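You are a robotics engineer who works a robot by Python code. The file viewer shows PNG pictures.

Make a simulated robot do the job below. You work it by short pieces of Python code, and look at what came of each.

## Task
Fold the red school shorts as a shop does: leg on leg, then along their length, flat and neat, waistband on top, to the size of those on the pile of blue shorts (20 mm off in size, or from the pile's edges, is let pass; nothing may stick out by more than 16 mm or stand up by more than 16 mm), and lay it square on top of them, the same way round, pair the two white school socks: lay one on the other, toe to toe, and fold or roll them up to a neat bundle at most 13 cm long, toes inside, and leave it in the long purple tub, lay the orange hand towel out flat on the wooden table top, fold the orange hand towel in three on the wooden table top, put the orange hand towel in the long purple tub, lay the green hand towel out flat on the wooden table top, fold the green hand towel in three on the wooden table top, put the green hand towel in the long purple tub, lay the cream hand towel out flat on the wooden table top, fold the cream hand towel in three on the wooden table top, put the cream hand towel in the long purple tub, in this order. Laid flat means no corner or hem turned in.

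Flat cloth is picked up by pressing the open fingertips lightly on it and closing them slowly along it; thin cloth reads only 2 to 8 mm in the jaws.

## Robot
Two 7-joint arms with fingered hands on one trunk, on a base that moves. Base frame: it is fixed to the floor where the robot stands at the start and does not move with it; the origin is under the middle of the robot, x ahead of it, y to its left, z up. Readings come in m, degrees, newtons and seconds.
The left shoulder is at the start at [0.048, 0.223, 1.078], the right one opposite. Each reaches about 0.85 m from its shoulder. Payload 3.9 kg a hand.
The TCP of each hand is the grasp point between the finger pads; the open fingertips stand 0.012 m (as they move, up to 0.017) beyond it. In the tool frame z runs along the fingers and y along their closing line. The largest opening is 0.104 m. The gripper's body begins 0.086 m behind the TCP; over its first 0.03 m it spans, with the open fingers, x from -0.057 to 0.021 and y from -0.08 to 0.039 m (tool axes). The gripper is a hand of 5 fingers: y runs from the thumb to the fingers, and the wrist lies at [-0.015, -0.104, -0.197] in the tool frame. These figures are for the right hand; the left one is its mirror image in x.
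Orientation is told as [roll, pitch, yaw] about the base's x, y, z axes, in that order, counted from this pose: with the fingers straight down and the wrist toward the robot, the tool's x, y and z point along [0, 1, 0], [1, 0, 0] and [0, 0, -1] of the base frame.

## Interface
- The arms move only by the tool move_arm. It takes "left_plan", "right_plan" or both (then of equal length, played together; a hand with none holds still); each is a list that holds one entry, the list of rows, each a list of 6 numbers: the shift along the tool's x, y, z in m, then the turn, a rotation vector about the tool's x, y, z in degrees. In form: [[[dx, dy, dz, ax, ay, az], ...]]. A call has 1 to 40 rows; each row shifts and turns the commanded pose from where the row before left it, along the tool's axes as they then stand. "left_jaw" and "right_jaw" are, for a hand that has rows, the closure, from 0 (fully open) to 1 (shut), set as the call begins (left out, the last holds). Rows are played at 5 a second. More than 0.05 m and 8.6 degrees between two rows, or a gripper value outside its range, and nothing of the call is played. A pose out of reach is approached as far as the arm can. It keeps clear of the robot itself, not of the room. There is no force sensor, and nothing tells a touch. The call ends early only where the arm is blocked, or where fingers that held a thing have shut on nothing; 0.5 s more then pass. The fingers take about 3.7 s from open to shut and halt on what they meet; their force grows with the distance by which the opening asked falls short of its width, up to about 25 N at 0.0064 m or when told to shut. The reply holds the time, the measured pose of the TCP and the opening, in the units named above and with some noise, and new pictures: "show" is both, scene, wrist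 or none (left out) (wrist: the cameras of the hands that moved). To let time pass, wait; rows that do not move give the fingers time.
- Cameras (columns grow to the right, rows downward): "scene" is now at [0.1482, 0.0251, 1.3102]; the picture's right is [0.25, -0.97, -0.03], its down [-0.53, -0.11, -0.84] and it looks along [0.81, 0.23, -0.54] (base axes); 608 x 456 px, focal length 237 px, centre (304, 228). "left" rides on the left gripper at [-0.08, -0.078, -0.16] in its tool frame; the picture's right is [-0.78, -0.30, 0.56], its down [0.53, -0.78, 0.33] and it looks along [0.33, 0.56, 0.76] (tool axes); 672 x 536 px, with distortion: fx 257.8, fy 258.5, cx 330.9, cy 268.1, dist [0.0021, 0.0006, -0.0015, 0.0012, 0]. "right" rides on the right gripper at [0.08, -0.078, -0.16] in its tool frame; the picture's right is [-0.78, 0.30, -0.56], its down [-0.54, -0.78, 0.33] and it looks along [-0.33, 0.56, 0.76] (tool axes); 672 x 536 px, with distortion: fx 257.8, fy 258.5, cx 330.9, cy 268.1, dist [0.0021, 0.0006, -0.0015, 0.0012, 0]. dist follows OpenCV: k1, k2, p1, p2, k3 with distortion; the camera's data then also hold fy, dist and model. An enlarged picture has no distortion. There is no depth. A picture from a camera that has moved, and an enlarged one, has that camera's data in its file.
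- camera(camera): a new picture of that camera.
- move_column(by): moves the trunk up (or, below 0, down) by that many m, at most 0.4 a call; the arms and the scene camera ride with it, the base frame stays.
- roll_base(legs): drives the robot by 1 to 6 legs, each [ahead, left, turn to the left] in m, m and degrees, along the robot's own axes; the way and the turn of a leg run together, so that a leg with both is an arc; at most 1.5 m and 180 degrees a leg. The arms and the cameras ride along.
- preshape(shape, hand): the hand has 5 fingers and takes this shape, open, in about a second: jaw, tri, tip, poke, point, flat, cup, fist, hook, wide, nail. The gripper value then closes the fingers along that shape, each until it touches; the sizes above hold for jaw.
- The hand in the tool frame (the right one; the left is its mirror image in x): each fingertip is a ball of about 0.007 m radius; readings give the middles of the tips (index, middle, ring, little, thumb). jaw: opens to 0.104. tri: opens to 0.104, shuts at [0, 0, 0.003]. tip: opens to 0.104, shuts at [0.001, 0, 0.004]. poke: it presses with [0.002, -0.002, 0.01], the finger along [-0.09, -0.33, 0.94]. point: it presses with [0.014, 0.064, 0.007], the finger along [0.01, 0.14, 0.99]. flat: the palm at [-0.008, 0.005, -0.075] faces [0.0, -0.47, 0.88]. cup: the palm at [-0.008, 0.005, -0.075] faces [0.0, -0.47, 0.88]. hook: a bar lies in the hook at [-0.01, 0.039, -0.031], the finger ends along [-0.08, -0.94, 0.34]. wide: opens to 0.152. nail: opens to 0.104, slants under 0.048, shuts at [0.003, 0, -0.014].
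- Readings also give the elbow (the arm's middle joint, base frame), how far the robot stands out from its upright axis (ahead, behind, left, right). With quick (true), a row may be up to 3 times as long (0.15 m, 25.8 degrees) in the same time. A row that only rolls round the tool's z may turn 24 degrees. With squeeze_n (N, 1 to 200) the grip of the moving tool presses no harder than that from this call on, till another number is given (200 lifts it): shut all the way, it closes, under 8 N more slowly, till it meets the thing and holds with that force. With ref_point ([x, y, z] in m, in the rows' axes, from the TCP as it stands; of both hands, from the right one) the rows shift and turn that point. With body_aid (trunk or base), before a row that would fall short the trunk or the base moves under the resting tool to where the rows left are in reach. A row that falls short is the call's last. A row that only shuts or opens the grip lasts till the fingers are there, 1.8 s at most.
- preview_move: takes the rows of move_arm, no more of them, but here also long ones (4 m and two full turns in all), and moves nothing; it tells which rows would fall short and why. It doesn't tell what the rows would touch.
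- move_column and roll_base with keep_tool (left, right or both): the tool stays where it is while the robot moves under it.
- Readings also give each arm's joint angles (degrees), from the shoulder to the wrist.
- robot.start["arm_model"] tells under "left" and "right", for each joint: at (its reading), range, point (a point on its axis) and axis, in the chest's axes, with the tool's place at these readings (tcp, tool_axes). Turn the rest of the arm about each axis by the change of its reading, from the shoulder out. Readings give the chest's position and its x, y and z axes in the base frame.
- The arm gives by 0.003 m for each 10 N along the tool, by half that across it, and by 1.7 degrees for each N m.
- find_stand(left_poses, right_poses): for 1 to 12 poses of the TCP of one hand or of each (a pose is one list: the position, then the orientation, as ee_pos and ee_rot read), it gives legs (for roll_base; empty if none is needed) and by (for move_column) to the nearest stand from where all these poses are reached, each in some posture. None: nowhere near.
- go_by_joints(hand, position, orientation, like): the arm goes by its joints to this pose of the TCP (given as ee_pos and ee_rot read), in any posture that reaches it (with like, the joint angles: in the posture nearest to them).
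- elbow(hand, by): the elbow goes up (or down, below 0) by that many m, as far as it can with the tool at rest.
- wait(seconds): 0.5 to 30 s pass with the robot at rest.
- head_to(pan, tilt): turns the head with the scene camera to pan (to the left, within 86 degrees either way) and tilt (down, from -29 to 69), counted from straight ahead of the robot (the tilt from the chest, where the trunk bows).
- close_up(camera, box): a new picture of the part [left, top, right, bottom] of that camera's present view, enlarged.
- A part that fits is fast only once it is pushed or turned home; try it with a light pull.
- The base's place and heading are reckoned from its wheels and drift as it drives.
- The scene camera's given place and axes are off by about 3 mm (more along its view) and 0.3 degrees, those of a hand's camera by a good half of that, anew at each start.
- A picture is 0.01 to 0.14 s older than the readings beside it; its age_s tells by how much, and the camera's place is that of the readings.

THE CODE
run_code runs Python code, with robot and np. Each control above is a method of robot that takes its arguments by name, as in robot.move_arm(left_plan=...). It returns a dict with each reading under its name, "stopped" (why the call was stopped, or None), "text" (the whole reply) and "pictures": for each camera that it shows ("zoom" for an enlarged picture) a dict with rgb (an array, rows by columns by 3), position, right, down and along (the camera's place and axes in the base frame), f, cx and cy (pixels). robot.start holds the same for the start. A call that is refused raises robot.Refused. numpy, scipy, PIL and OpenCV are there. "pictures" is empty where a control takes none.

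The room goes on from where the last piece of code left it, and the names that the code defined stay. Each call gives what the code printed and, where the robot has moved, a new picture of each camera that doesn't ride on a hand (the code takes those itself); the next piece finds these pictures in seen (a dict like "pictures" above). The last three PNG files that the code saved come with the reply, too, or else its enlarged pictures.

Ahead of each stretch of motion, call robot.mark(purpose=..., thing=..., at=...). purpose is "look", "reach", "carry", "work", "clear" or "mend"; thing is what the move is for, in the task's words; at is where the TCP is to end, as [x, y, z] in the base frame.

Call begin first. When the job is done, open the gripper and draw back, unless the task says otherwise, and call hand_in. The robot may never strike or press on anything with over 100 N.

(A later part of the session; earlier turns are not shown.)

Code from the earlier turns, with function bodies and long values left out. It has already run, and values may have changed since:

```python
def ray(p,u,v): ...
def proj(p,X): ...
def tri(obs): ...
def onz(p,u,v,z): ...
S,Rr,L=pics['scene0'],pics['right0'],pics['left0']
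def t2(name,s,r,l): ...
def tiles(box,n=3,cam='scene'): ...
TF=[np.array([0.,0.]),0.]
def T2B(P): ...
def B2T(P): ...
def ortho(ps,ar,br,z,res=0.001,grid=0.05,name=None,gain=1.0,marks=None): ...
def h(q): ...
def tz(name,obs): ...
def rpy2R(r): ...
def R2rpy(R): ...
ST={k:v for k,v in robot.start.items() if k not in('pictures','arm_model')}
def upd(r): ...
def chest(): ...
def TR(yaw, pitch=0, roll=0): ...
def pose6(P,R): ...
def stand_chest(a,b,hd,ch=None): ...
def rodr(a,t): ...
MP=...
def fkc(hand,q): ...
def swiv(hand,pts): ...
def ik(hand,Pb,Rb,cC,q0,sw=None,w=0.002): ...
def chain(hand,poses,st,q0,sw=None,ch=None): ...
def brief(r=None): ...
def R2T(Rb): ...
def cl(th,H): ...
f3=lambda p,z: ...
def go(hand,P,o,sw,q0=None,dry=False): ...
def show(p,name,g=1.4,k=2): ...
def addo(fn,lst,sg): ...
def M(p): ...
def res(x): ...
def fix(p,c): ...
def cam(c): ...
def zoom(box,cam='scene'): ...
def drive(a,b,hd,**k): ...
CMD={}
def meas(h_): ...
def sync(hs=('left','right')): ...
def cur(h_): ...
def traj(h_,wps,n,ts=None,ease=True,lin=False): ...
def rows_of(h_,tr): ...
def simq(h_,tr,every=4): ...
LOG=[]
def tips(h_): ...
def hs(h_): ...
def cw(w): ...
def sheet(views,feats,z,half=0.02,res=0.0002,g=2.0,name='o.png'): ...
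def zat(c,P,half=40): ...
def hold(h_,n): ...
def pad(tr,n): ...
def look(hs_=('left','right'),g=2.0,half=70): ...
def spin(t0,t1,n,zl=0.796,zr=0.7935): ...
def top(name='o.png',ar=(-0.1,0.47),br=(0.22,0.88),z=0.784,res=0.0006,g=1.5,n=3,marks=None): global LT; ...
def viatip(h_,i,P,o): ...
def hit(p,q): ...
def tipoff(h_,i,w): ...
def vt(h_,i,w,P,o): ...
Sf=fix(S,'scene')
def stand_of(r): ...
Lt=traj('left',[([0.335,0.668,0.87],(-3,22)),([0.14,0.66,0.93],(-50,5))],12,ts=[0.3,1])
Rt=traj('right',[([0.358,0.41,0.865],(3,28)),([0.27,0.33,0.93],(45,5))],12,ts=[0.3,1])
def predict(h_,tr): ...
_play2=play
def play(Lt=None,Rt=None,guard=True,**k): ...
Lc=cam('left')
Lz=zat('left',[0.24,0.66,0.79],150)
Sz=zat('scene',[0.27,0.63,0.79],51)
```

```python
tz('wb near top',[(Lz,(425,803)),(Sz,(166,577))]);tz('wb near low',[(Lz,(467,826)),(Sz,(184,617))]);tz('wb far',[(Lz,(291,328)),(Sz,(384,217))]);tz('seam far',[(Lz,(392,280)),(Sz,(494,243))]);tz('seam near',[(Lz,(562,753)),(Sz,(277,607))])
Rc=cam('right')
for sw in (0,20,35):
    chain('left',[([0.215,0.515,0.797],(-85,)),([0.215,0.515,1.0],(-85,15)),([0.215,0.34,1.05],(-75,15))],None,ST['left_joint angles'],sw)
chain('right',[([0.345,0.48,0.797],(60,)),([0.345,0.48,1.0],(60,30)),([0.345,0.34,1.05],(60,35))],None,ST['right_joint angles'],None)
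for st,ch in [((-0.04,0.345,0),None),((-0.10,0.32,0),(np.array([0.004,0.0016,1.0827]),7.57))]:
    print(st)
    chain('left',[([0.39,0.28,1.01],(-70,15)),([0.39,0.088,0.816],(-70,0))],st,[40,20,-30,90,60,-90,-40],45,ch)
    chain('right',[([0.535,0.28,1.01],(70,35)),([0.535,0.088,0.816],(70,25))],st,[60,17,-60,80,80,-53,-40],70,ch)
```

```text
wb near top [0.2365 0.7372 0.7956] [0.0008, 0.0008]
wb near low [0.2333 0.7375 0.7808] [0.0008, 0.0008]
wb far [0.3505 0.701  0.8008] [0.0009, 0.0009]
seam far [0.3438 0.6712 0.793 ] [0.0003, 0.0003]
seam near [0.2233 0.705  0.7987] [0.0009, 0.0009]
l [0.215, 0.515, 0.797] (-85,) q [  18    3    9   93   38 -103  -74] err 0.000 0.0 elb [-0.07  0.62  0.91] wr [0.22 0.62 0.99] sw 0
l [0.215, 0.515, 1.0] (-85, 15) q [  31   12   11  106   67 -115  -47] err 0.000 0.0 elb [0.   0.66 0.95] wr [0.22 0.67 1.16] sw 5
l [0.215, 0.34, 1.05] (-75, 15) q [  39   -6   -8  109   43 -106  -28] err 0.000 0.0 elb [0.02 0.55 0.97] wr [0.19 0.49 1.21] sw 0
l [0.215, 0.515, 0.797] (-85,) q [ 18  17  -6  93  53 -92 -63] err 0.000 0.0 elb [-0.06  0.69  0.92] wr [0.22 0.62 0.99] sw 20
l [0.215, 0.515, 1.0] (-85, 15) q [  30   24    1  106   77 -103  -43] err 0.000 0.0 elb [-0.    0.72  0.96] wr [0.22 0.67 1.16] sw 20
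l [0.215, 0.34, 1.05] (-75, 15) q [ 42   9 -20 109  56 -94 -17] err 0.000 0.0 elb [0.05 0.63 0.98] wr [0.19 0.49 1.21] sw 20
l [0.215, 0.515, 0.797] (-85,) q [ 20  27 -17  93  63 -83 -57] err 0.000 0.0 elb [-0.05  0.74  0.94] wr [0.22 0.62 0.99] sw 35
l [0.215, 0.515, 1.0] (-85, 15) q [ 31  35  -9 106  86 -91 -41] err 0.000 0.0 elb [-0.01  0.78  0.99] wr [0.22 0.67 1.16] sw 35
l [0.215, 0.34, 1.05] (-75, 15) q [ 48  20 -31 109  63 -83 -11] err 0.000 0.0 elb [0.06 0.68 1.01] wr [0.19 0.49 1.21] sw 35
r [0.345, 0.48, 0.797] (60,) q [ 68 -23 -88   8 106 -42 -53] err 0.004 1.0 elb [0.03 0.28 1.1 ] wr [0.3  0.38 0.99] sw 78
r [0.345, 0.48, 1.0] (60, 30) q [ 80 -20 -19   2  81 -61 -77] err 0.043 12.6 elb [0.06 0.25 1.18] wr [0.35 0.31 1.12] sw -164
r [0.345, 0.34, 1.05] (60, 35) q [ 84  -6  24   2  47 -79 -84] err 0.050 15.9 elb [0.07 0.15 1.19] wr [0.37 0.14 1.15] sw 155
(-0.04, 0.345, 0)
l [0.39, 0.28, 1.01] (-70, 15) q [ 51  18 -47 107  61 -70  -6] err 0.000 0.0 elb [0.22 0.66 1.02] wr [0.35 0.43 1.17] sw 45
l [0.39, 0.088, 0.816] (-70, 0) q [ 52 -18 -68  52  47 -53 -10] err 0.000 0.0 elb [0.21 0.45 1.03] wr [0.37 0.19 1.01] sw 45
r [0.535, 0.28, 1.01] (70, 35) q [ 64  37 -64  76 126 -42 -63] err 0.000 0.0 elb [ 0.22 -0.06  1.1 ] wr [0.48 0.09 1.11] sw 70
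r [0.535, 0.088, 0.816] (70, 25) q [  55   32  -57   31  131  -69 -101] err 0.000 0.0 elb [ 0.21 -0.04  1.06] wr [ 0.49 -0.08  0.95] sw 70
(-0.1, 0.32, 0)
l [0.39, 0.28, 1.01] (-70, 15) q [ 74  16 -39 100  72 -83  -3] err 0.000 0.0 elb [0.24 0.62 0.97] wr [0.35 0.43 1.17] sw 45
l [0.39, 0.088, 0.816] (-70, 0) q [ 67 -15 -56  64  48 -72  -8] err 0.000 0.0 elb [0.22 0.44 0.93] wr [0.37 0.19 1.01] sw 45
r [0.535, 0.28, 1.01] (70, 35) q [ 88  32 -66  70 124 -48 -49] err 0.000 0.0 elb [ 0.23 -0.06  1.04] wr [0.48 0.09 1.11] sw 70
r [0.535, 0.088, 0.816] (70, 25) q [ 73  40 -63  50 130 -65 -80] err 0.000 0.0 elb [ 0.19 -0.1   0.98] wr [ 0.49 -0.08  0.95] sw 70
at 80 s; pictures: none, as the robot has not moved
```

```python
def simpath(h_,q,items,every=1,tag=''):
    # items: list of (P,o,stand)
    q=np.array(q,float); rg=MP[h_][3]
    for k in range(1,len(items)):
        (P0,o0,s0),(P1,o1,s1)=items[k-1],items[k]; o0=list(o0)+[0]*(3-len(o0)); o1=list(o1)+[0]*(3-len(o1)); mb=0;me=0;mz=9;q6=0
        for t in np.linspace(0,1,7)[1:]:
            L_=lambda x,y:np.array(x,float)*(1-t)+np.array(y,float)*t
            q,e,er,pts,s_=ik(h_,T2B(L_(P0,P1)),TR(*L_(o0,o1)),stand_chest(*L_(s0,s1)),q,None); mb=max(mb,pts[3][1]); me=max(me,e); mz=min(mz,pts[3][2])
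        print(h_[0],tag,np.round(P1,3),o1,'q',np.round(q).astype(int),'e %.3f'%me,'elb',np.round(pts[3],2),'maxb %.2f minz %.2f'%(mb,mz),'wr',np.round(pts[5],2),'sw %.0f'%s_)
    return q
s0=(-0.237,0.402,-9.2)
for s1 in [(-0.06,0.335,0),(-0.05,0.34,0)]:
  for sw in (10,20):
    q,*_=ik('left',*CMD['left'],chest(),np.array(ST['left_joint angles'],float),sw); print(sw,_[2][3])
    simpath('left',q,[(*cur('left'),s0),(*cur('left'),s1),([0.22,0.52,0.86],(-80,),s1),([0.215,0.515,0.797],(-85,),s1),([0.225,0.47,0.90],(-85,10),s1),([0.25,0.38,0.99],(-80,20),s1),([0.28,0.29,1.0],(-80,20),s1),([0.39,0.28,1.0],(-78,15),s1),([0.39,0.088,0.816],(-72,0),s1)])
  simpath('right',ST['right_joint angles'],[(*cur('right'),s0),(*cur('right'),s1),([0.345,0.48,0.86],(62,),s1),([0.345,0.48,0.797],(62,),s1),([0.36,0.44,0.90],(65,15),s1),([0.39,0.36,0.99],(68,30),s1),([0.42,0.28,1.0],(70,35),s1),([0.53,0.28,1.0],(72,35),s1),([0.53,0.088,0.816],(72,25),s1)])
```

```text
10 [-0.1199  0.6933  0.9033]
l  [0.26  0.664 0.909] [np.float64(-20.400000000000006), np.float64(13.699999999999987), np.float64(-0.10000000000000014)] q [-12  12  36 134  52 -86 -30] e 0.000 elb [-0.11  0.64  0.9 ] maxb 0.69 minz 0.90 wr [0.13 0.73 1.08] sw 19
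l  [0.22 0.52 0.86] [-80, 0, 0] q [  -2   22    1  127   61 -102  -52] e 0.000 elb [-0.04  0.68  0.91] maxb 0.68 minz 0.91 wr [0.22 0.63 1.06] sw 26
l  [0.215 0.515 0.797] [-85, 0, 0] q [ -6  22  -3 119  58 -95 -64] e 0.000 elb [-0.06  0.68  0.91] maxb 0.68 minz 0.91 wr [0.22 0.62 0.99] sw 28
l  [0.225 0.47  0.9  ] [-85, 10, 0] q [   3   18    0  128   69 -103  -50] e 0.000 elb [-0.02  0.66  0.91] maxb 0.68 minz 0.91 wr [0.23 0.61 1.08] sw 20
l  [0.25 0.38 0.99] [-80, 20, 0] q [  15    7   -7  131   65 -102  -32] e 0.000 elb [0.05 0.6  0.91] maxb 0.65 minz 0.90 wr [0.24 0.55 1.14] sw 9
l  [0.28 0.29 1.  ] [-80, 20, 0] q [ 23  -2 -20 122  52 -98 -29] e 0.000 elb [0.09 0.54 0.92] maxb 0.59 minz 0.91 wr [0.27 0.46 1.15] sw 6
l  [0.39 0.28 1.  ] [-78, 15, 0] q [ 38  -4 -19  98  50 -94 -35] e 0.000 elb [0.16 0.53 0.97] maxb 0.54 minz 0.93 wr [0.37 0.43 1.16] sw 9
l  [0.39  0.088 0.816] [-72, 0, 0] q [ 46 -23 -47  47  35 -59 -27] e 0.000 elb [0.17 0.42 1.02] maxb 0.51 minz 0.96 wr [0.37 0.19 1.01] sw 21
20 [-0.1299  0.7357  0.9143]
l  [0.26  0.664 0.909] [np.float64(-20.400000000000006), np.float64(13.699999999999987), np.float64(-0.10000000000000014)] q [-18  20  32 134  55 -78 -24] e 0.000 elb [-0.13  0.68  0.92] maxb 0.73 minz 0.91 wr [0.13 0.73 1.08] sw 30
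l  [0.22 0.52 0.86] [-80, 0, 0] q [ -1  31  -4 127  65 -94 -48] e 0.000 elb [-0.04  0.72  0.93] maxb 0.73 minz 0.93 wr [0.22 0.63 1.06] sw 35
l  [0.215 0.515 0.797] [-85, 0, 0] q [ -5  29  -8 119  62 -88 -60] e 0.000 elb [-0.06  0.72  0.93] maxb 0.72 minz 0.93 wr [0.22 0.62 0.99] sw 37
l  [0.225 0.47  0.9  ] [-85, 10, 0] q [  4  26  -5 128  73 -95 -47] e 0.000 elb [-0.02  0.7   0.92] maxb 0.72 minz 0.92 wr [0.23 0.61 1.08] sw 30
l  [0.25 0.38 0.99] [-80, 20, 0] q [ 17  15 -12 131  69 -95 -29] e 0.000 elb [0.06 0.64 0.92] maxb 0.69 minz 0.92 wr [0.24 0.55 1.14] sw 18
l  [0.28 0.29 1.  ] [-80, 20, 0] q [ 25   5 -24 122  56 -92 -24] e 0.000 elb [0.1  0.58 0.93] maxb 0.63 minz 0.92 wr [0.27 0.46 1.15] sw 14
l  [0.39 0.28 1.  ] [-78, 15, 0] q [ 40   1 -24  98  55 -90 -31] e 0.000 elb [0.17 0.56 0.97] maxb 0.57 minz 0.93 wr [0.37 0.43 1.16] sw 16
l  [0.39  0.088 0.816] [-72, 0, 0] q [ 47 -22 -49  47  37 -58 -26] e 0.000 elb [0.17 0.42 1.02] maxb 0.54 minz 0.97 wr [0.37 0.19 1.01] sw 24
r  [0.32  0.38  0.906] [np.float64(18.900000000000006), np.float64(16.599999999999998), np.float64(-0.10000000000000014)] q [ 52  21 -85 123   2 -87  74] e 0.000 elb [0.2  0.02 1.02] maxb 0.05 minz 1.02 wr [0.18 0.31 1.07] sw 63
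r  [0.345 0.48  0.86 ] [62, 0, 0] q [ 66   8 -89  90  51 -53  25] e 0.000 elb [0.25 0.08 1.08] maxb 0.08 minz 1.03 wr [0.31 0.38 1.06] sw 75
r  [0.345 0.48  0.797] [62, 0, 0] q [ 61   7 -92  83  47 -46  23] e 0.000 elb [0.23 0.09 1.05] maxb 0.09 minz 1.05 wr [0.31 0.38 0.99] sw 75
r  [0.36 0.44 0.9 ] [65, 15, 0] q [ 65  23 -86 101  49 -39  21] e 0.000 elb [0.23 0.   1.08] maxb 0.08 minz 1.05 wr [0.31 0.3  1.06] sw 76
r  [0.39 0.36 0.99] [68, 30, 0] q [ 72  42 -86 108  78 -19  -5] e 0.000 elb [ 0.2  -0.09  1.13] maxb 0.00 minz 1.09 wr [0.33 0.18 1.11] sw 84
r  [0.42 0.28 1.  ] [70, 35, 0] q [ 58  49 -66 101 116 -30 -50] e 0.000 elb [ 0.15 -0.12  1.1 ] maxb 0.00 minz 1.10 wr [0.37 0.09 1.1 ] sw 75
r  [0.53 0.28 1.  ] [72, 35, 0] q [ 63  32 -60  68 125 -48 -67] e 0.000 elb [ 0.21 -0.04  1.09] maxb 0.00 minz 1.09 wr [0.48 0.09 1.1 ] sw 66
r  [0.53  0.088 0.816] [72, 25, 0] q [  63   21  -58    7  131  -78 -110] e 0.001 elb [0.23 0.01 1.08] maxb 0.01 minz 1.06 wr [ 0.49 -0.09  0.95] sw 61
10 [-0.1199  0.6933  0.9033]
l  [0.26  0.664 0.909] [np.float64(-20.400000000000006), np.float64(13.699999999999987), np.float64(-0.10000000000000014)] q [-14  11  36 136  53 -86 -30] e 0.000 elb [-0.11  0.64  0.9 ] maxb 0.69 minz 0.90 wr [0.13 0.73 1.08] sw 20
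l  [0.22 0.52 0.86] [-80, 0, 0] q [  -3   22    1  129   60 -102  -51] e 0.000 elb [-0.04  0.69  0.91] maxb 0.69 minz 0.91 wr [0.22 0.63 1.06] sw 26
l  [0.215 0.515 0.797] [-85, 0, 0] q [ -7  22  -3 121  57 -95 -63] e 0.000 elb [-0.06  0.68  0.91] maxb 0.69 minz 0.91 wr [0.22 0.62 0.99] sw 27
l  [0.225 0.47  0.9  ] [-85, 10, 0] q [   2   18   -1  130   68 -103  -49] e 0.000 elb [-0.02  0.67  0.9 ] maxb 0.68 minz 0.90 wr [0.23 0.61 1.08] sw 20
l  [0.25 0.38 0.99] [-80, 20, 0] q [  14    7   -8  133   64 -103  -31] e 0.000 elb [0.05 0.6  0.9 ] maxb 0.66 minz 0.90 wr [0.24 0.55 1.14] sw 9
l  [0.28 0.29 1.  ] [-80, 20, 0] q [ 22  -2 -21 124  51 -98 -28] e 0.000 elb [0.09 0.54 0.92] maxb 0.59 minz 0.90 wr [0.27 0.46 1.15] sw 6
l  [0.39 0.28 1.  ] [-78, 15, 0] q [ 37  -5 -20 100  49 -95 -34] e 0.000 elb [0.17 0.53 0.96] maxb 0.54 minz 0.92 wr [0.37 0.43 1.16] sw 8
l  [0.39  0.088 0.816] [-72, 0, 0] q [ 45 -23 -48  49  34 -60 -25] e 0.000 elb [0.18 0.42 1.01] maxb 0.52 minz 0.96 wr [0.37 0.19 1.01] sw 21
20 [-0.1299  0.7357  0.9143]
l  [0.26  0.664 0.909] [np.float64(-20.400000000000006), np.float64(13.699999999999987), np.float64(-0.10000000000000014)] q [-19  19  33 136  55 -78 -24] e 0.000 elb [-0.13  0.68  0.92] maxb 0.73 minz 0.91 wr [0.13 0.73 1.08] sw 31
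l  [0.22 0.52 0.86] [-80, 0, 0] q [ -3  30  -4 129  64 -94 -47] e 0.000 elb [-0.04  0.73  0.93] maxb 0.73 minz 0.93 wr [0.22 0.63 1.06] sw 35
l  [0.215 0.515 0.797] [-85, 0, 0] q [ -7  29  -8 121  61 -88 -59] e 0.000 elb [-0.06  0.72  0.93] maxb 0.73 minz 0.93 wr [0.22 0.62 0.99] sw 36
l  [0.225 0.47  0.9  ] [-85, 10, 0] q [  2  26  -5 130  72 -94 -46] e 0.000 elb [-0.01  0.71  0.92] maxb 0.72 minz 0.92 wr [0.23 0.61 1.08] sw 30
l  [0.25 0.38 0.99] [-80, 20, 0] q [ 16  15 -12 133  67 -95 -28] e 0.000 elb [0.06 0.64 0.91] maxb 0.70 minz 0.91 wr [0.24 0.55 1.14] sw 18
l  [0.28 0.29 1.  ] [-80, 20, 0] q [ 24   4 -25 124  55 -92 -23] e 0.000 elb [0.11 0.58 0.92] maxb 0.63 minz 0.91 wr [0.27 0.46 1.15] sw 14
l  [0.39 0.28 1.  ] [-78, 15, 0] q [ 39   1 -25 100  54 -90 -30] e 0.000 elb [0.18 0.56 0.97] maxb 0.58 minz 0.93 wr [0.37 0.43 1.16] sw 16
l  [0.39  0.088 0.816] [-72, 0, 0] q [ 45 -23 -49  49  35 -59 -24] e 0.000 elb [0.18 0.42 1.01] maxb 0.54 minz 0.97 wr [0.37 0.19 1.01] sw 23
r  [0.32  0.38  0.906] [np.float64(18.900000000000006), np.float64(16.599999999999998), np.float64(-0.10000000000000014)] q [ 51  21 -86 125   1 -88  74] e 0.000 elb [0.2  0.02 1.02] maxb 0.05 minz 1.02 wr [0.18 0.31 1.07] sw 63
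r  [0.345 0.48  0.86 ] [62, 0, 0] q [ 66  10 -89  93  50 -54  27] e 0.000 elb [0.26 0.08 1.08] maxb 0.08 minz 1.03 wr [0.31 0.38 1.06] sw 75
r  [0.345 0.48  0.797] [62, 0, 0] q [ 60   8 -92  86  45 -47  25] e 0.000 elb [0.24 0.09 1.05] maxb 0.09 minz 1.05 wr [0.31 0.38 0.99] sw 75
r  [0.36 0.44 0.9 ] [65, 15, 0] q [ 64  24 -86 104  47 -39  23] e 0.000 elb [0.24 0.   1.08] maxb 0.07 minz 1.05 wr [0.31 0.3  1.06] sw 76
r  [0.39 0.36 0.99] [68, 30, 0] q [ 73  43 -88 110  75 -18  -1] e 0.000 elb [ 0.2  -0.09  1.14] maxb 0.00 minz 1.09 wr [0.33 0.18 1.11] sw 86
r  [0.42 0.28 1.  ] [70, 35, 0] q [ 59  51 -68 103 117 -29 -51] e 0.000 elb [ 0.15 -0.12  1.1 ] maxb 0.00 minz 1.10 wr [0.37 0.09 1.1 ] sw 77
r  [0.53 0.28 1.  ] [72, 35, 0] q [ 63  34 -62  71 126 -46 -67] e 0.000 elb [ 0.21 -0.05  1.09] maxb 0.00 minz 1.09 wr [0.48 0.09 1.1 ] sw 67
r  [0.53  0.088 0.816] [72, 25, 0] q [  58   28  -58   22  131  -73 -105] e 0.000 elb [ 0.22 -0.02  1.06] maxb 0.00 minz 1.06 wr [ 0.49 -0.09  0.95] sw 69
at 80 s; pictures: none, as the robot has not moved
```

```python
robot.mark(purpose='reach',thing='red school shorts',at=list(T2B([0.215,0.515,0.80])))
brief(robot.elbow(hand='left',by=-0.028))
if B2T(ST['left_elbow'])[1]<0.74:
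    r=drive(-0.048,0.338,2,keep_tool='both'); sync()
```

```text
stopped: None t 80.9
l P [0.2609 0.6652 0.909 ] ypr [-20.3  13.7  -0.1] w 0.061 q [  6  19  19 118  36 -78 -16] elb [-0.127  0.724  0.911]
r P [0.3201 0.3804 0.9059] ypr [18.8 16.5 -0.1] w 0.0598 q [ 64  17 -81  89  22 -53  56] elb [0.012 0.061 1.074]
base [-0.2374  0.4024] -9.2 chest [-0.2618  0.4081  1.2161] pitch 0.9 out [0.62, 0.35, 0.43, 0.36] [-0.33, 0.061]
leg [ 0.1934 -0.0525] 11.2
stopped: None t 85.8
l P [0.2544 0.6667 0.9096] ypr [-20.   13.9  -0.2] w 0.061 q [-17  17  32 136  54 -80 -26] elb [-0.128  0.667  0.916]
r P [0.3148 0.3821 0.9065] ypr [19.1 16.9 -0.1] w 0.0598 q [ 50  22 -86 127  -1 -90  76] elb [0.212 0.02  1.015]
base [-0.0499  0.3387] 2.4 chest [-0.078   0.3394  1.2159] pitch 0.8 out [0.43, 0.35, 0.44, 0.39] [-0.33, 0.061]
at 86 s; pictures: scene
```

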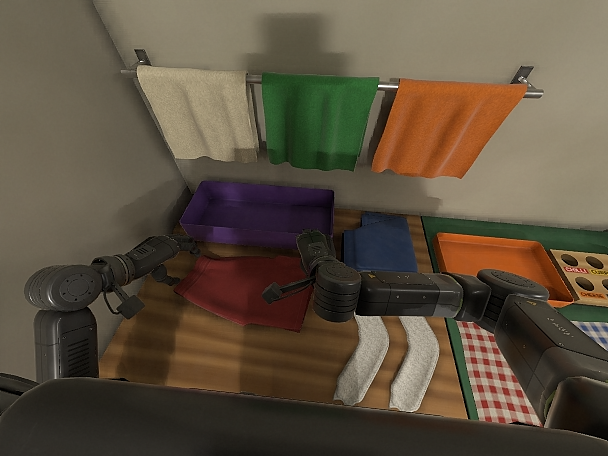

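```python
top('a.png',ar=(-0.03,0.68),br=(-0.05,0.88),z=0.786,res=0.0007,n=3)
top('o.png',ar=(0.30,0.68),br=(-0.03,0.36),z=0.801,res=0.0004,n=5,g=2.0); PT=LT
print(B2T(PT[0]['position']))
```

```text
[0.0185 0.3474 1.421 ]
at 86 s; pictures: a.png, o.png
```

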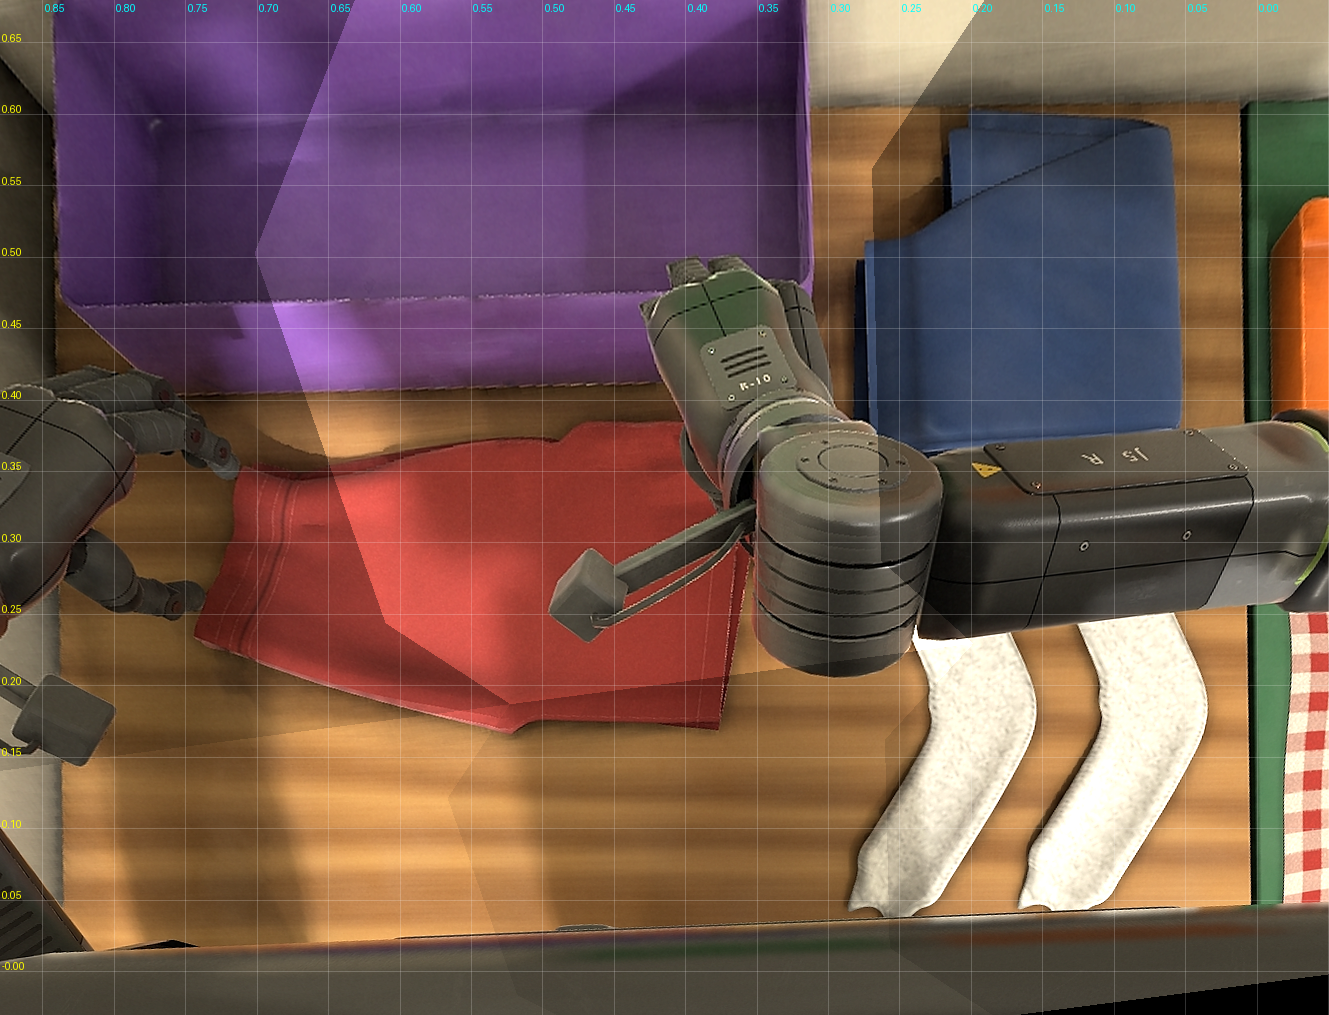

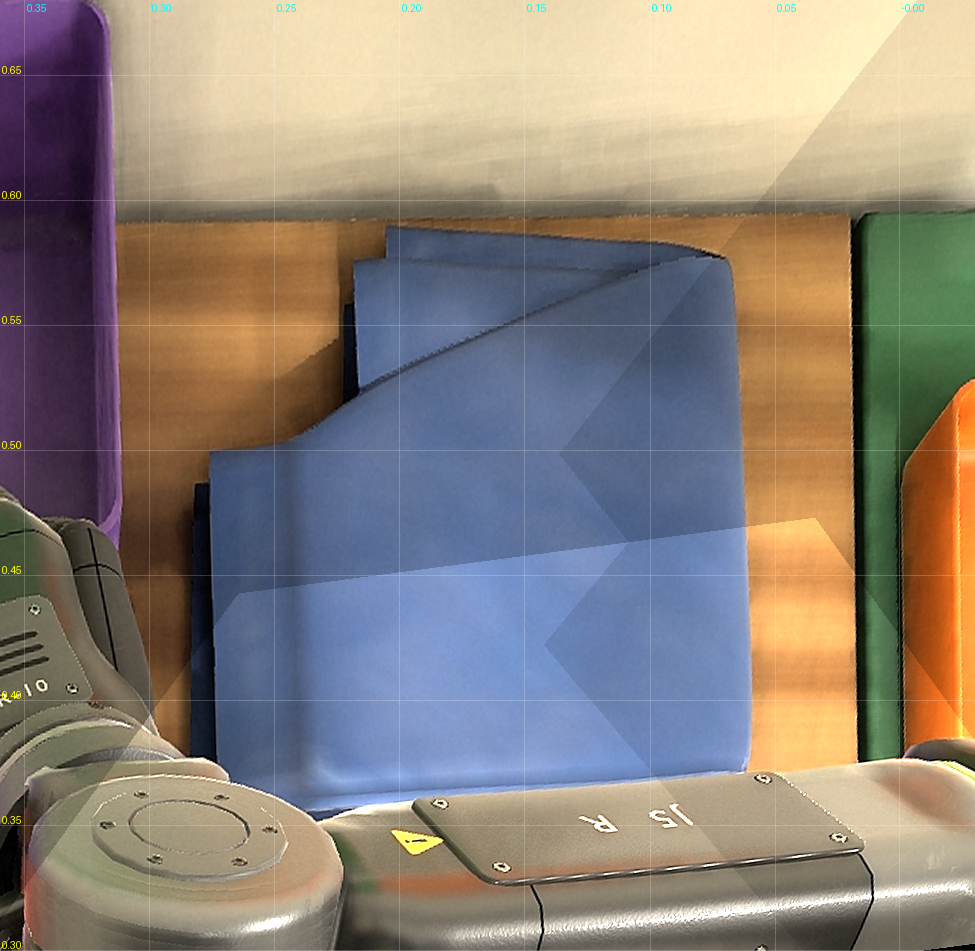

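```python
robot.mark(purpose='reach',thing='red school shorts',at=list(T2B([0.201,0.523,0.794])))
Lt=traj('left',[([0.215,0.56,0.885],(-70,4)),([0.201,0.523,0.825],(-90,0))],14,ts=[0.65,1])
Rt=traj('right',[([0.328,0.47,0.885],(50,5)),([0.333,0.497,0.825],(62,0))],14,ts=[0.65,1])
play(Lt,Rt,lj=cw(0.065),rj=cw(0.065))
mk=[t for h_ in('left','right') for t in tips(h_)[[0,1,2,4]]]
ortho(cam('left'),(0.1,0.45),(0.3,0.78),0.787,res=0.0005,name='a.png',gain=2.0,marks=mk);ortho(cam('right'),(0.1,0.45),(0.3,0.78),0.787,res=0.0005,name='b.png',gain=2.0,marks=mk);
```

```text
t 89.0
l P [0.2021 0.5231 0.8246] dev mm [ 1.1  0.1 -0.4] ypr [-90.  -0.   0.] w 0.0667 tipz [814.  813.3 817.5 829.8 815.1] q [ -3  30  -8 124  65 -94 -60] elb [-0.05  0.73  0.93]
r P [0.3339 0.4972 0.8242] dev mm [ 0.9  0.2 -0.8] ypr [61.9 -0.2  0. ] w 0.0637 tipz [812.5 812.3 817.1 828.9 814.6] q [ 61   9 -90  91  43 -53  30] elb [0.26 0.1  1.06]
at 89 s; pictures: scene, a.png, b.png
```

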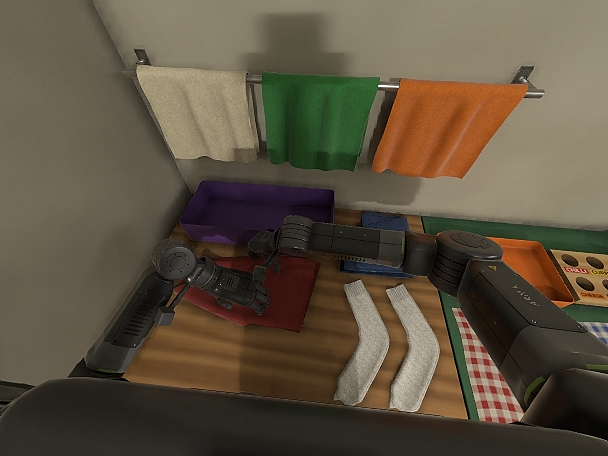

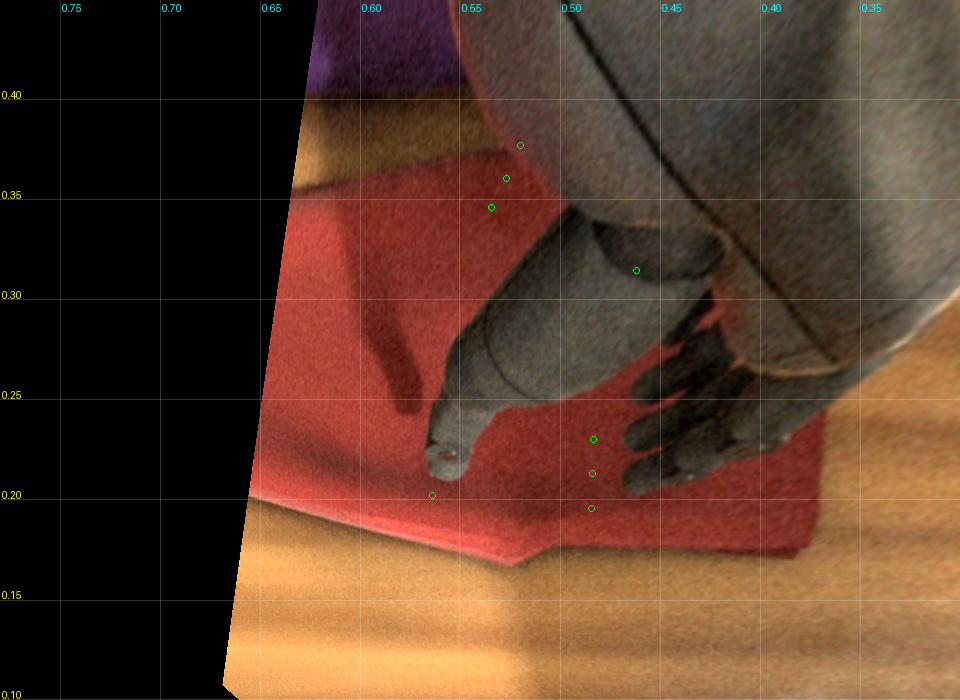

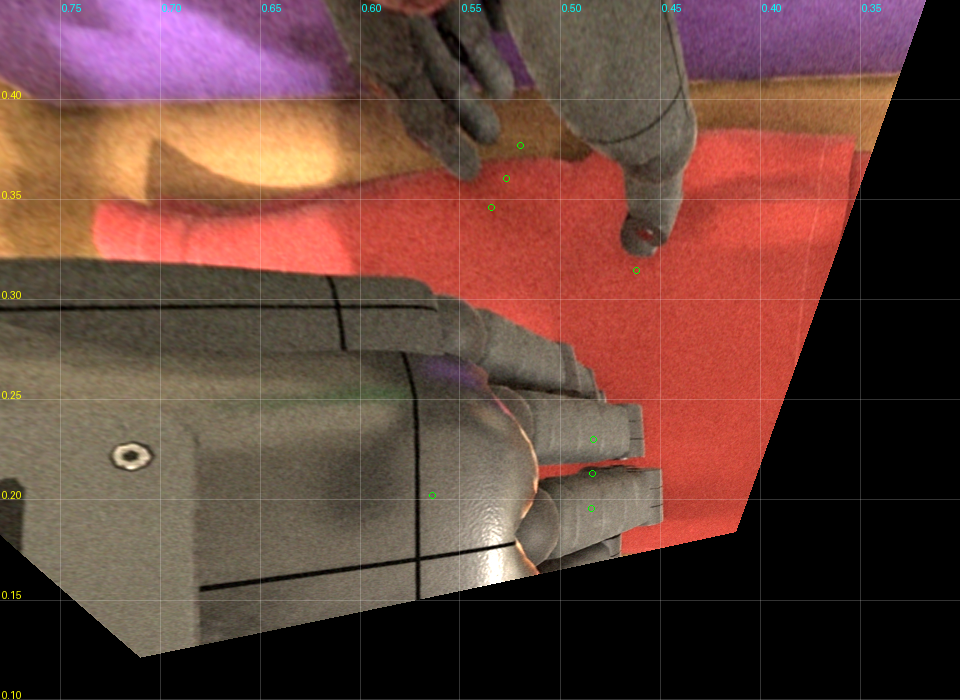

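```python
play(traj('left',[([0.202,0.524,0.7935],None)],5),traj('right',[([0.330,0.498,0.7930],None)],5))
robot.mark(purpose='work',thing='red school shorts',at=list(T2B([0.202,0.524,0.794])))
dl=meas('left')[0][2]; dr=meas('right')[0][2]
play(pad(traj('left',[([0.202,0.524,dl-0.002],None)],1),13),pad(traj('right',[([0.330,0.498,dr-0.002],None)],1),13),lj=1,rj=1)
look(half=130); top(ar=(0.08,0.47),br=(0.28,0.82),z=0.787,res=0.0005);
```

```text
t 90.5
l P [0.2024 0.5235 0.7951] dev mm [ 0.4 -0.5  1.6] ypr [-90.    0.1   0.1] w 0.066 tipz [784.6 783.9 788.1 800.4 784.7] q [ -5  30 -10 120  64 -90 -64] elb [-0.06  0.72  0.93]
r P [0.3307 0.4985 0.7945] dev mm [0.7 0.5 1.5] ypr [61.8 -0.   0. ] w 0.0642 tipz [782.6 782.7 787.5 799.3 784.8] q [ 59   8 -93  88  41 -49  31] elb [0.25 0.1  1.04]
t 96.5
l P [0.204  0.5229 0.7962] dev mm [ 2.  -1.1  3.1] ypr [-89.9   0.1   0.4] w 0.0 tipz [784.  784.4 788.  801.4 786.1] q [ -5  30 -10 120  64 -90 -64] elb [-0.06  0.72  0.93]
r P [0.3289 0.4996 0.7952] dev mm [-1.1  1.6  2.7] ypr [62.  -0.   0.1] w 0.0 tipz [784.4 783.8 787.8 800.5 785.1] q [ 59   8 -93  88  41 -49  31] elb [0.25 0.1  1.04]
at 97 s; pictures: scene, a.png, o.png
```

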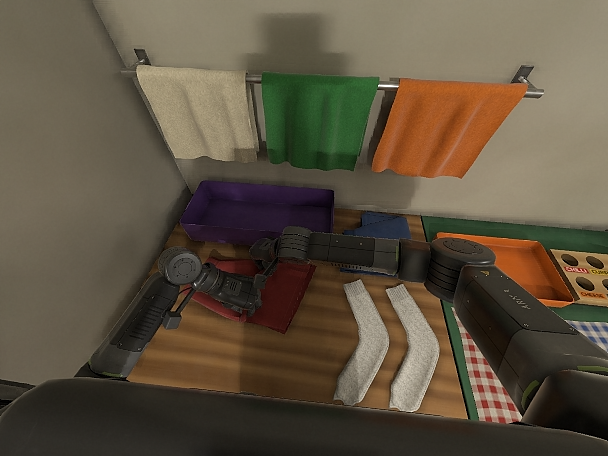

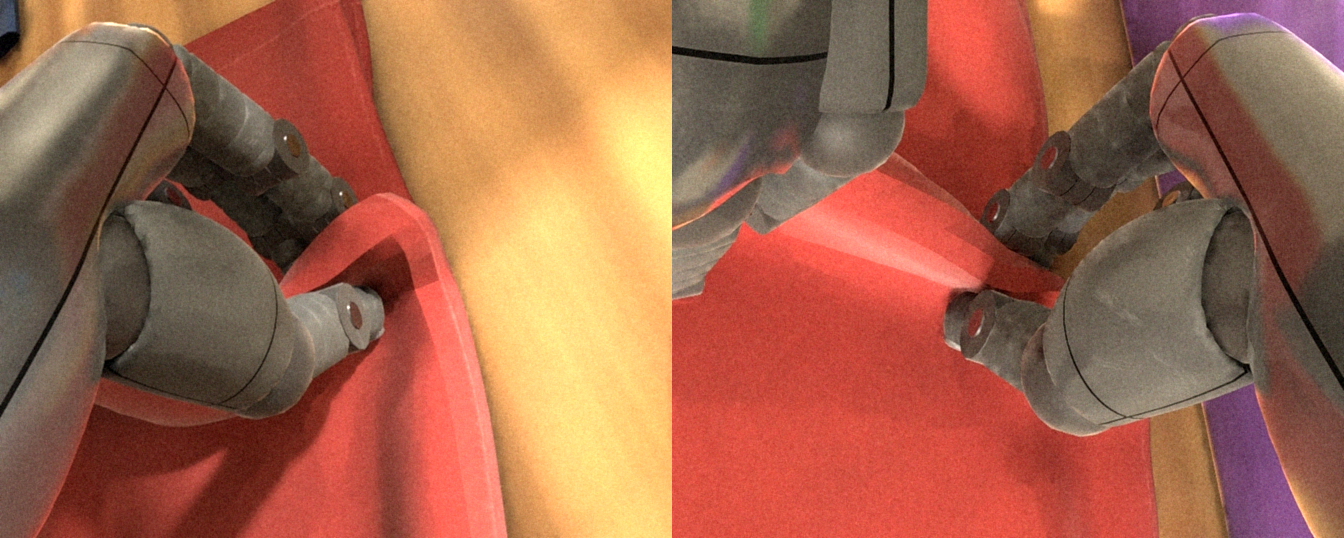

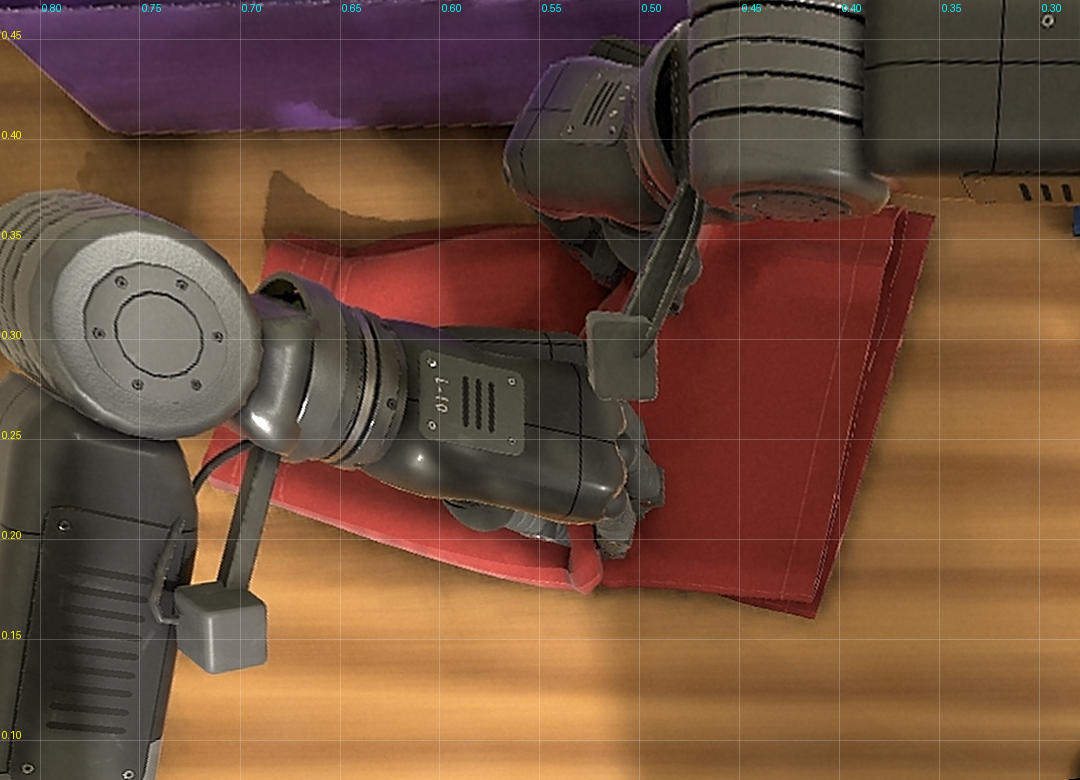

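```python
robot.mark(purpose='carry',thing='red school shorts',at=list(T2B([0.39,0.09,0.816])))
Lt=traj('left',[([0.203,0.515,0.85],(-90,2)),([0.212,0.485,0.91],(-88,8))],12,ts=[0.5,1])
Rt=traj('right',[([0.331,0.490,0.85],(62,3)),([0.341,0.463,0.91],(63,12))],12,ts=[0.5,1])
play(Lt,Rt)
show(cam('left'),'a.png',1.6,1.5); show(cam('right'),'b.png',1.6,1.5); show(zat('scene',[0.26,0.5,0.84],100),'o.png',1.6,2)
```

```text
t 99.3
l P [0.2133 0.485  0.9095] dev mm [ 1.3  0.  -0.5] ypr [-88.1   7.9   0.2] w 0.0 tipz [898.6 897.1 901.4 914.8 896.2] q [  5  30  -8 130  76 -96 -46] elb [-0.01  0.73  0.93]
r P [0.3406 0.4635 0.9089] dev mm [-0.4  0.5 -1.1] ypr [63.2 11.9  0.3] w 0.0 tipz [898.7 898.1 901.3 914.2 895.6] q [ 64  21 -85 108  41 -49  32] elb [0.25 0.03 1.08]
at 100 s; pictures: scene, a.png, b.png, o.png
```

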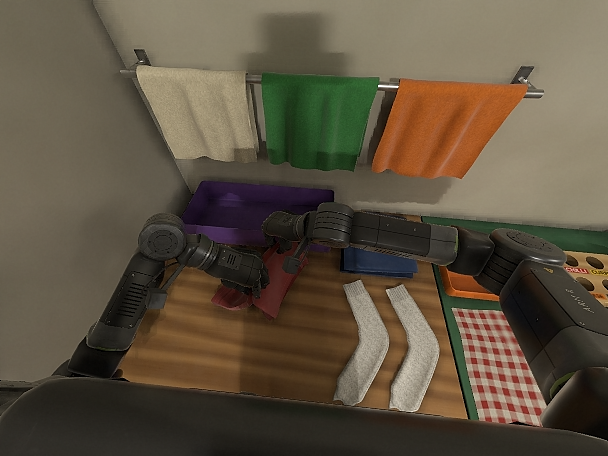

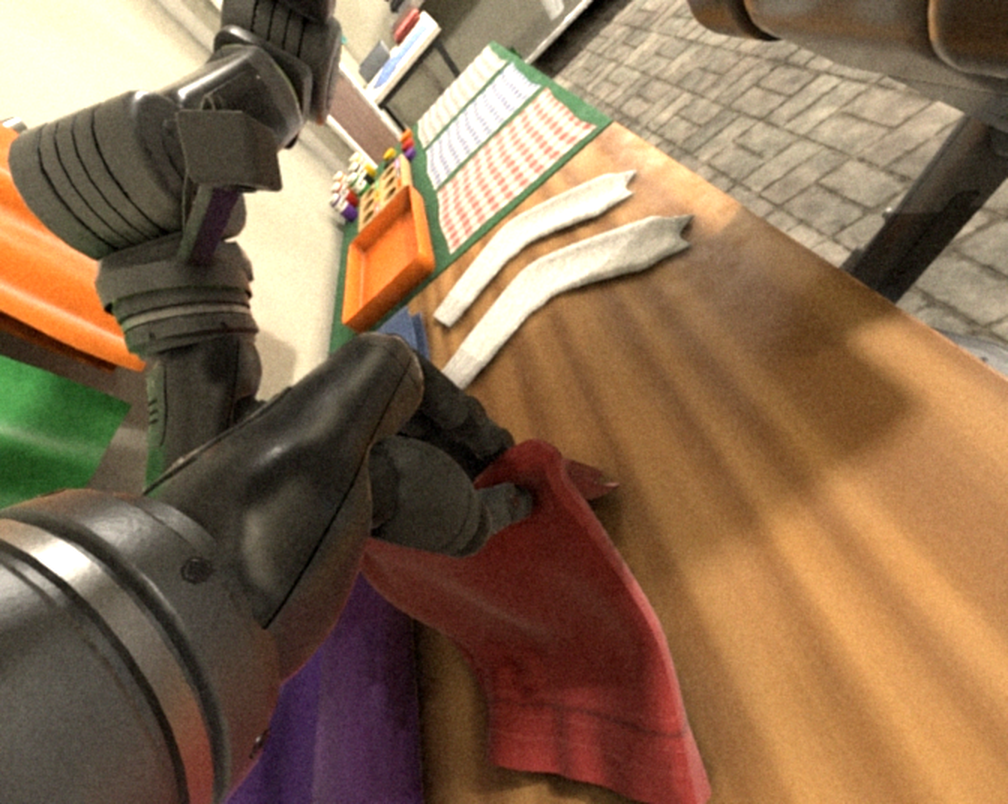

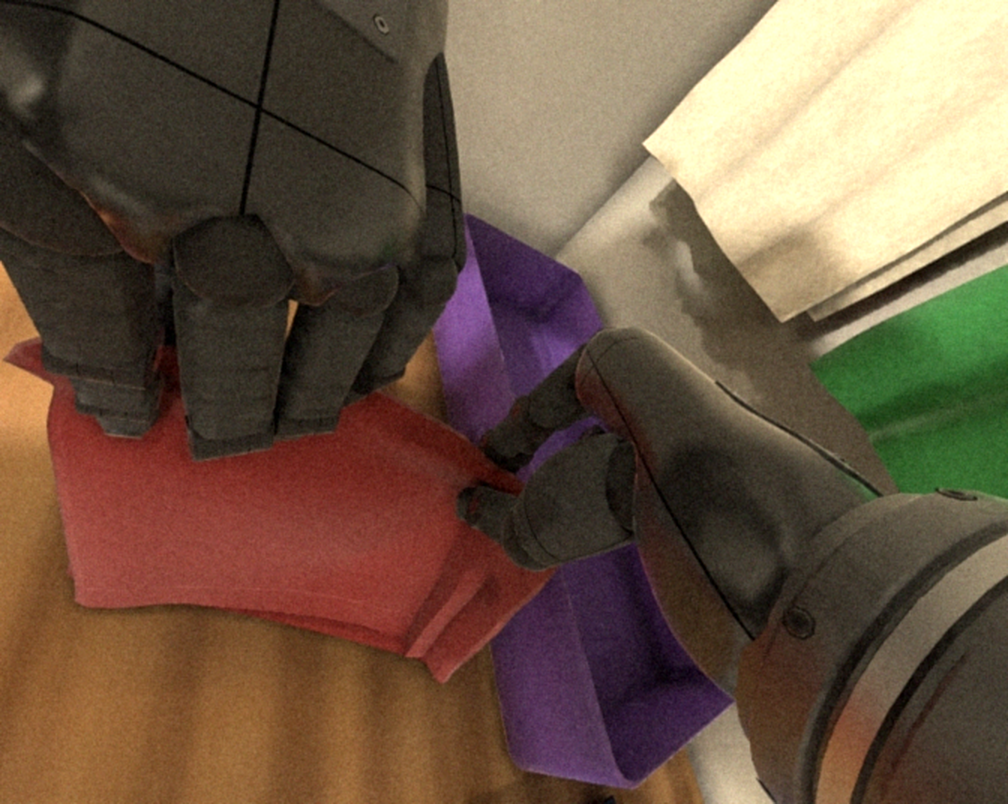

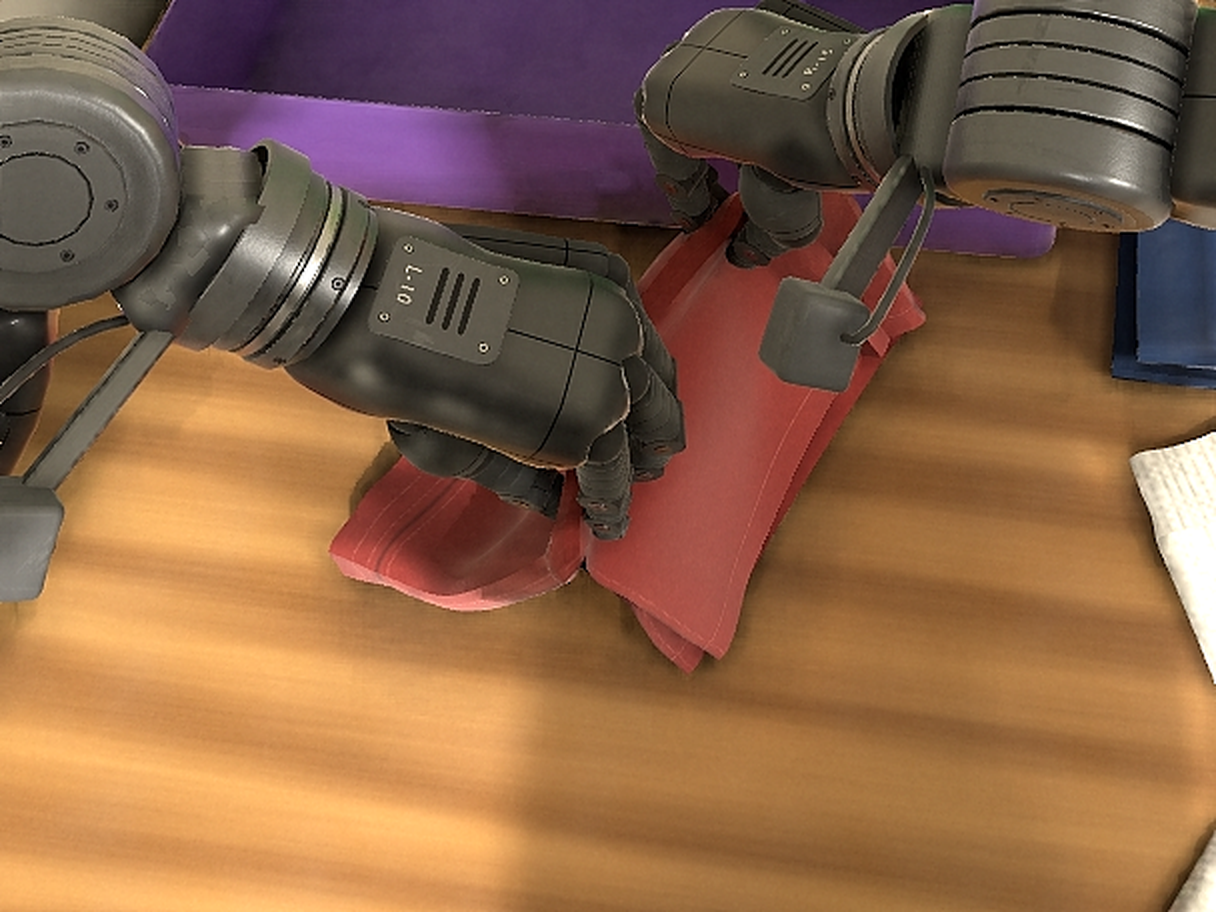

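```python
Lt=traj('left',[([0.222,0.43,0.985],(-84,16)),([0.245,0.33,1.012],(-80,20)),([0.275,0.28,1.014],(-78,20))],16,ts=[0.42,0.78,1])
Rt=traj('right',[([0.353,0.415,0.985],(66,24)),([0.377,0.326,1.012],(70,32)),([0.407,0.283,1.014],(72,34))],16,ts=[0.42,0.78,1])
play(Lt,Rt)
show(cam('left'),'a.png',1.6,1.5); show(cam('right'),'b.png',1.6,1.5); show(zat('scene',[0.33,0.28,0.92],110),'o.png',1.6,2)
```

```text
t 103.2
l P [0.2776 0.2777 1.0124] dev mm [ 2.6 -2.3 -1.6] ypr [-77.9  19.5  -0.1] w 0.0 tipz [1002.7 1001.  1004.6 1017.3  996.8] q [ 34  12 -37 124  58 -82 -12] elb [0.14 0.63 0.95]
r P [0.4068 0.2808 1.0123] dev mm [-0.2 -2.2 -1.7] ypr [72.  33.7  0.5] w 0.0 tipz [1003.6 1003.3 1003.7 1016.3  994.7] q [ 66  56 -75 108 122 -26 -50] elb [ 0.16 -0.14  1.14]
at 104 s; pictures: scene, a.png, b.png, o.png
```

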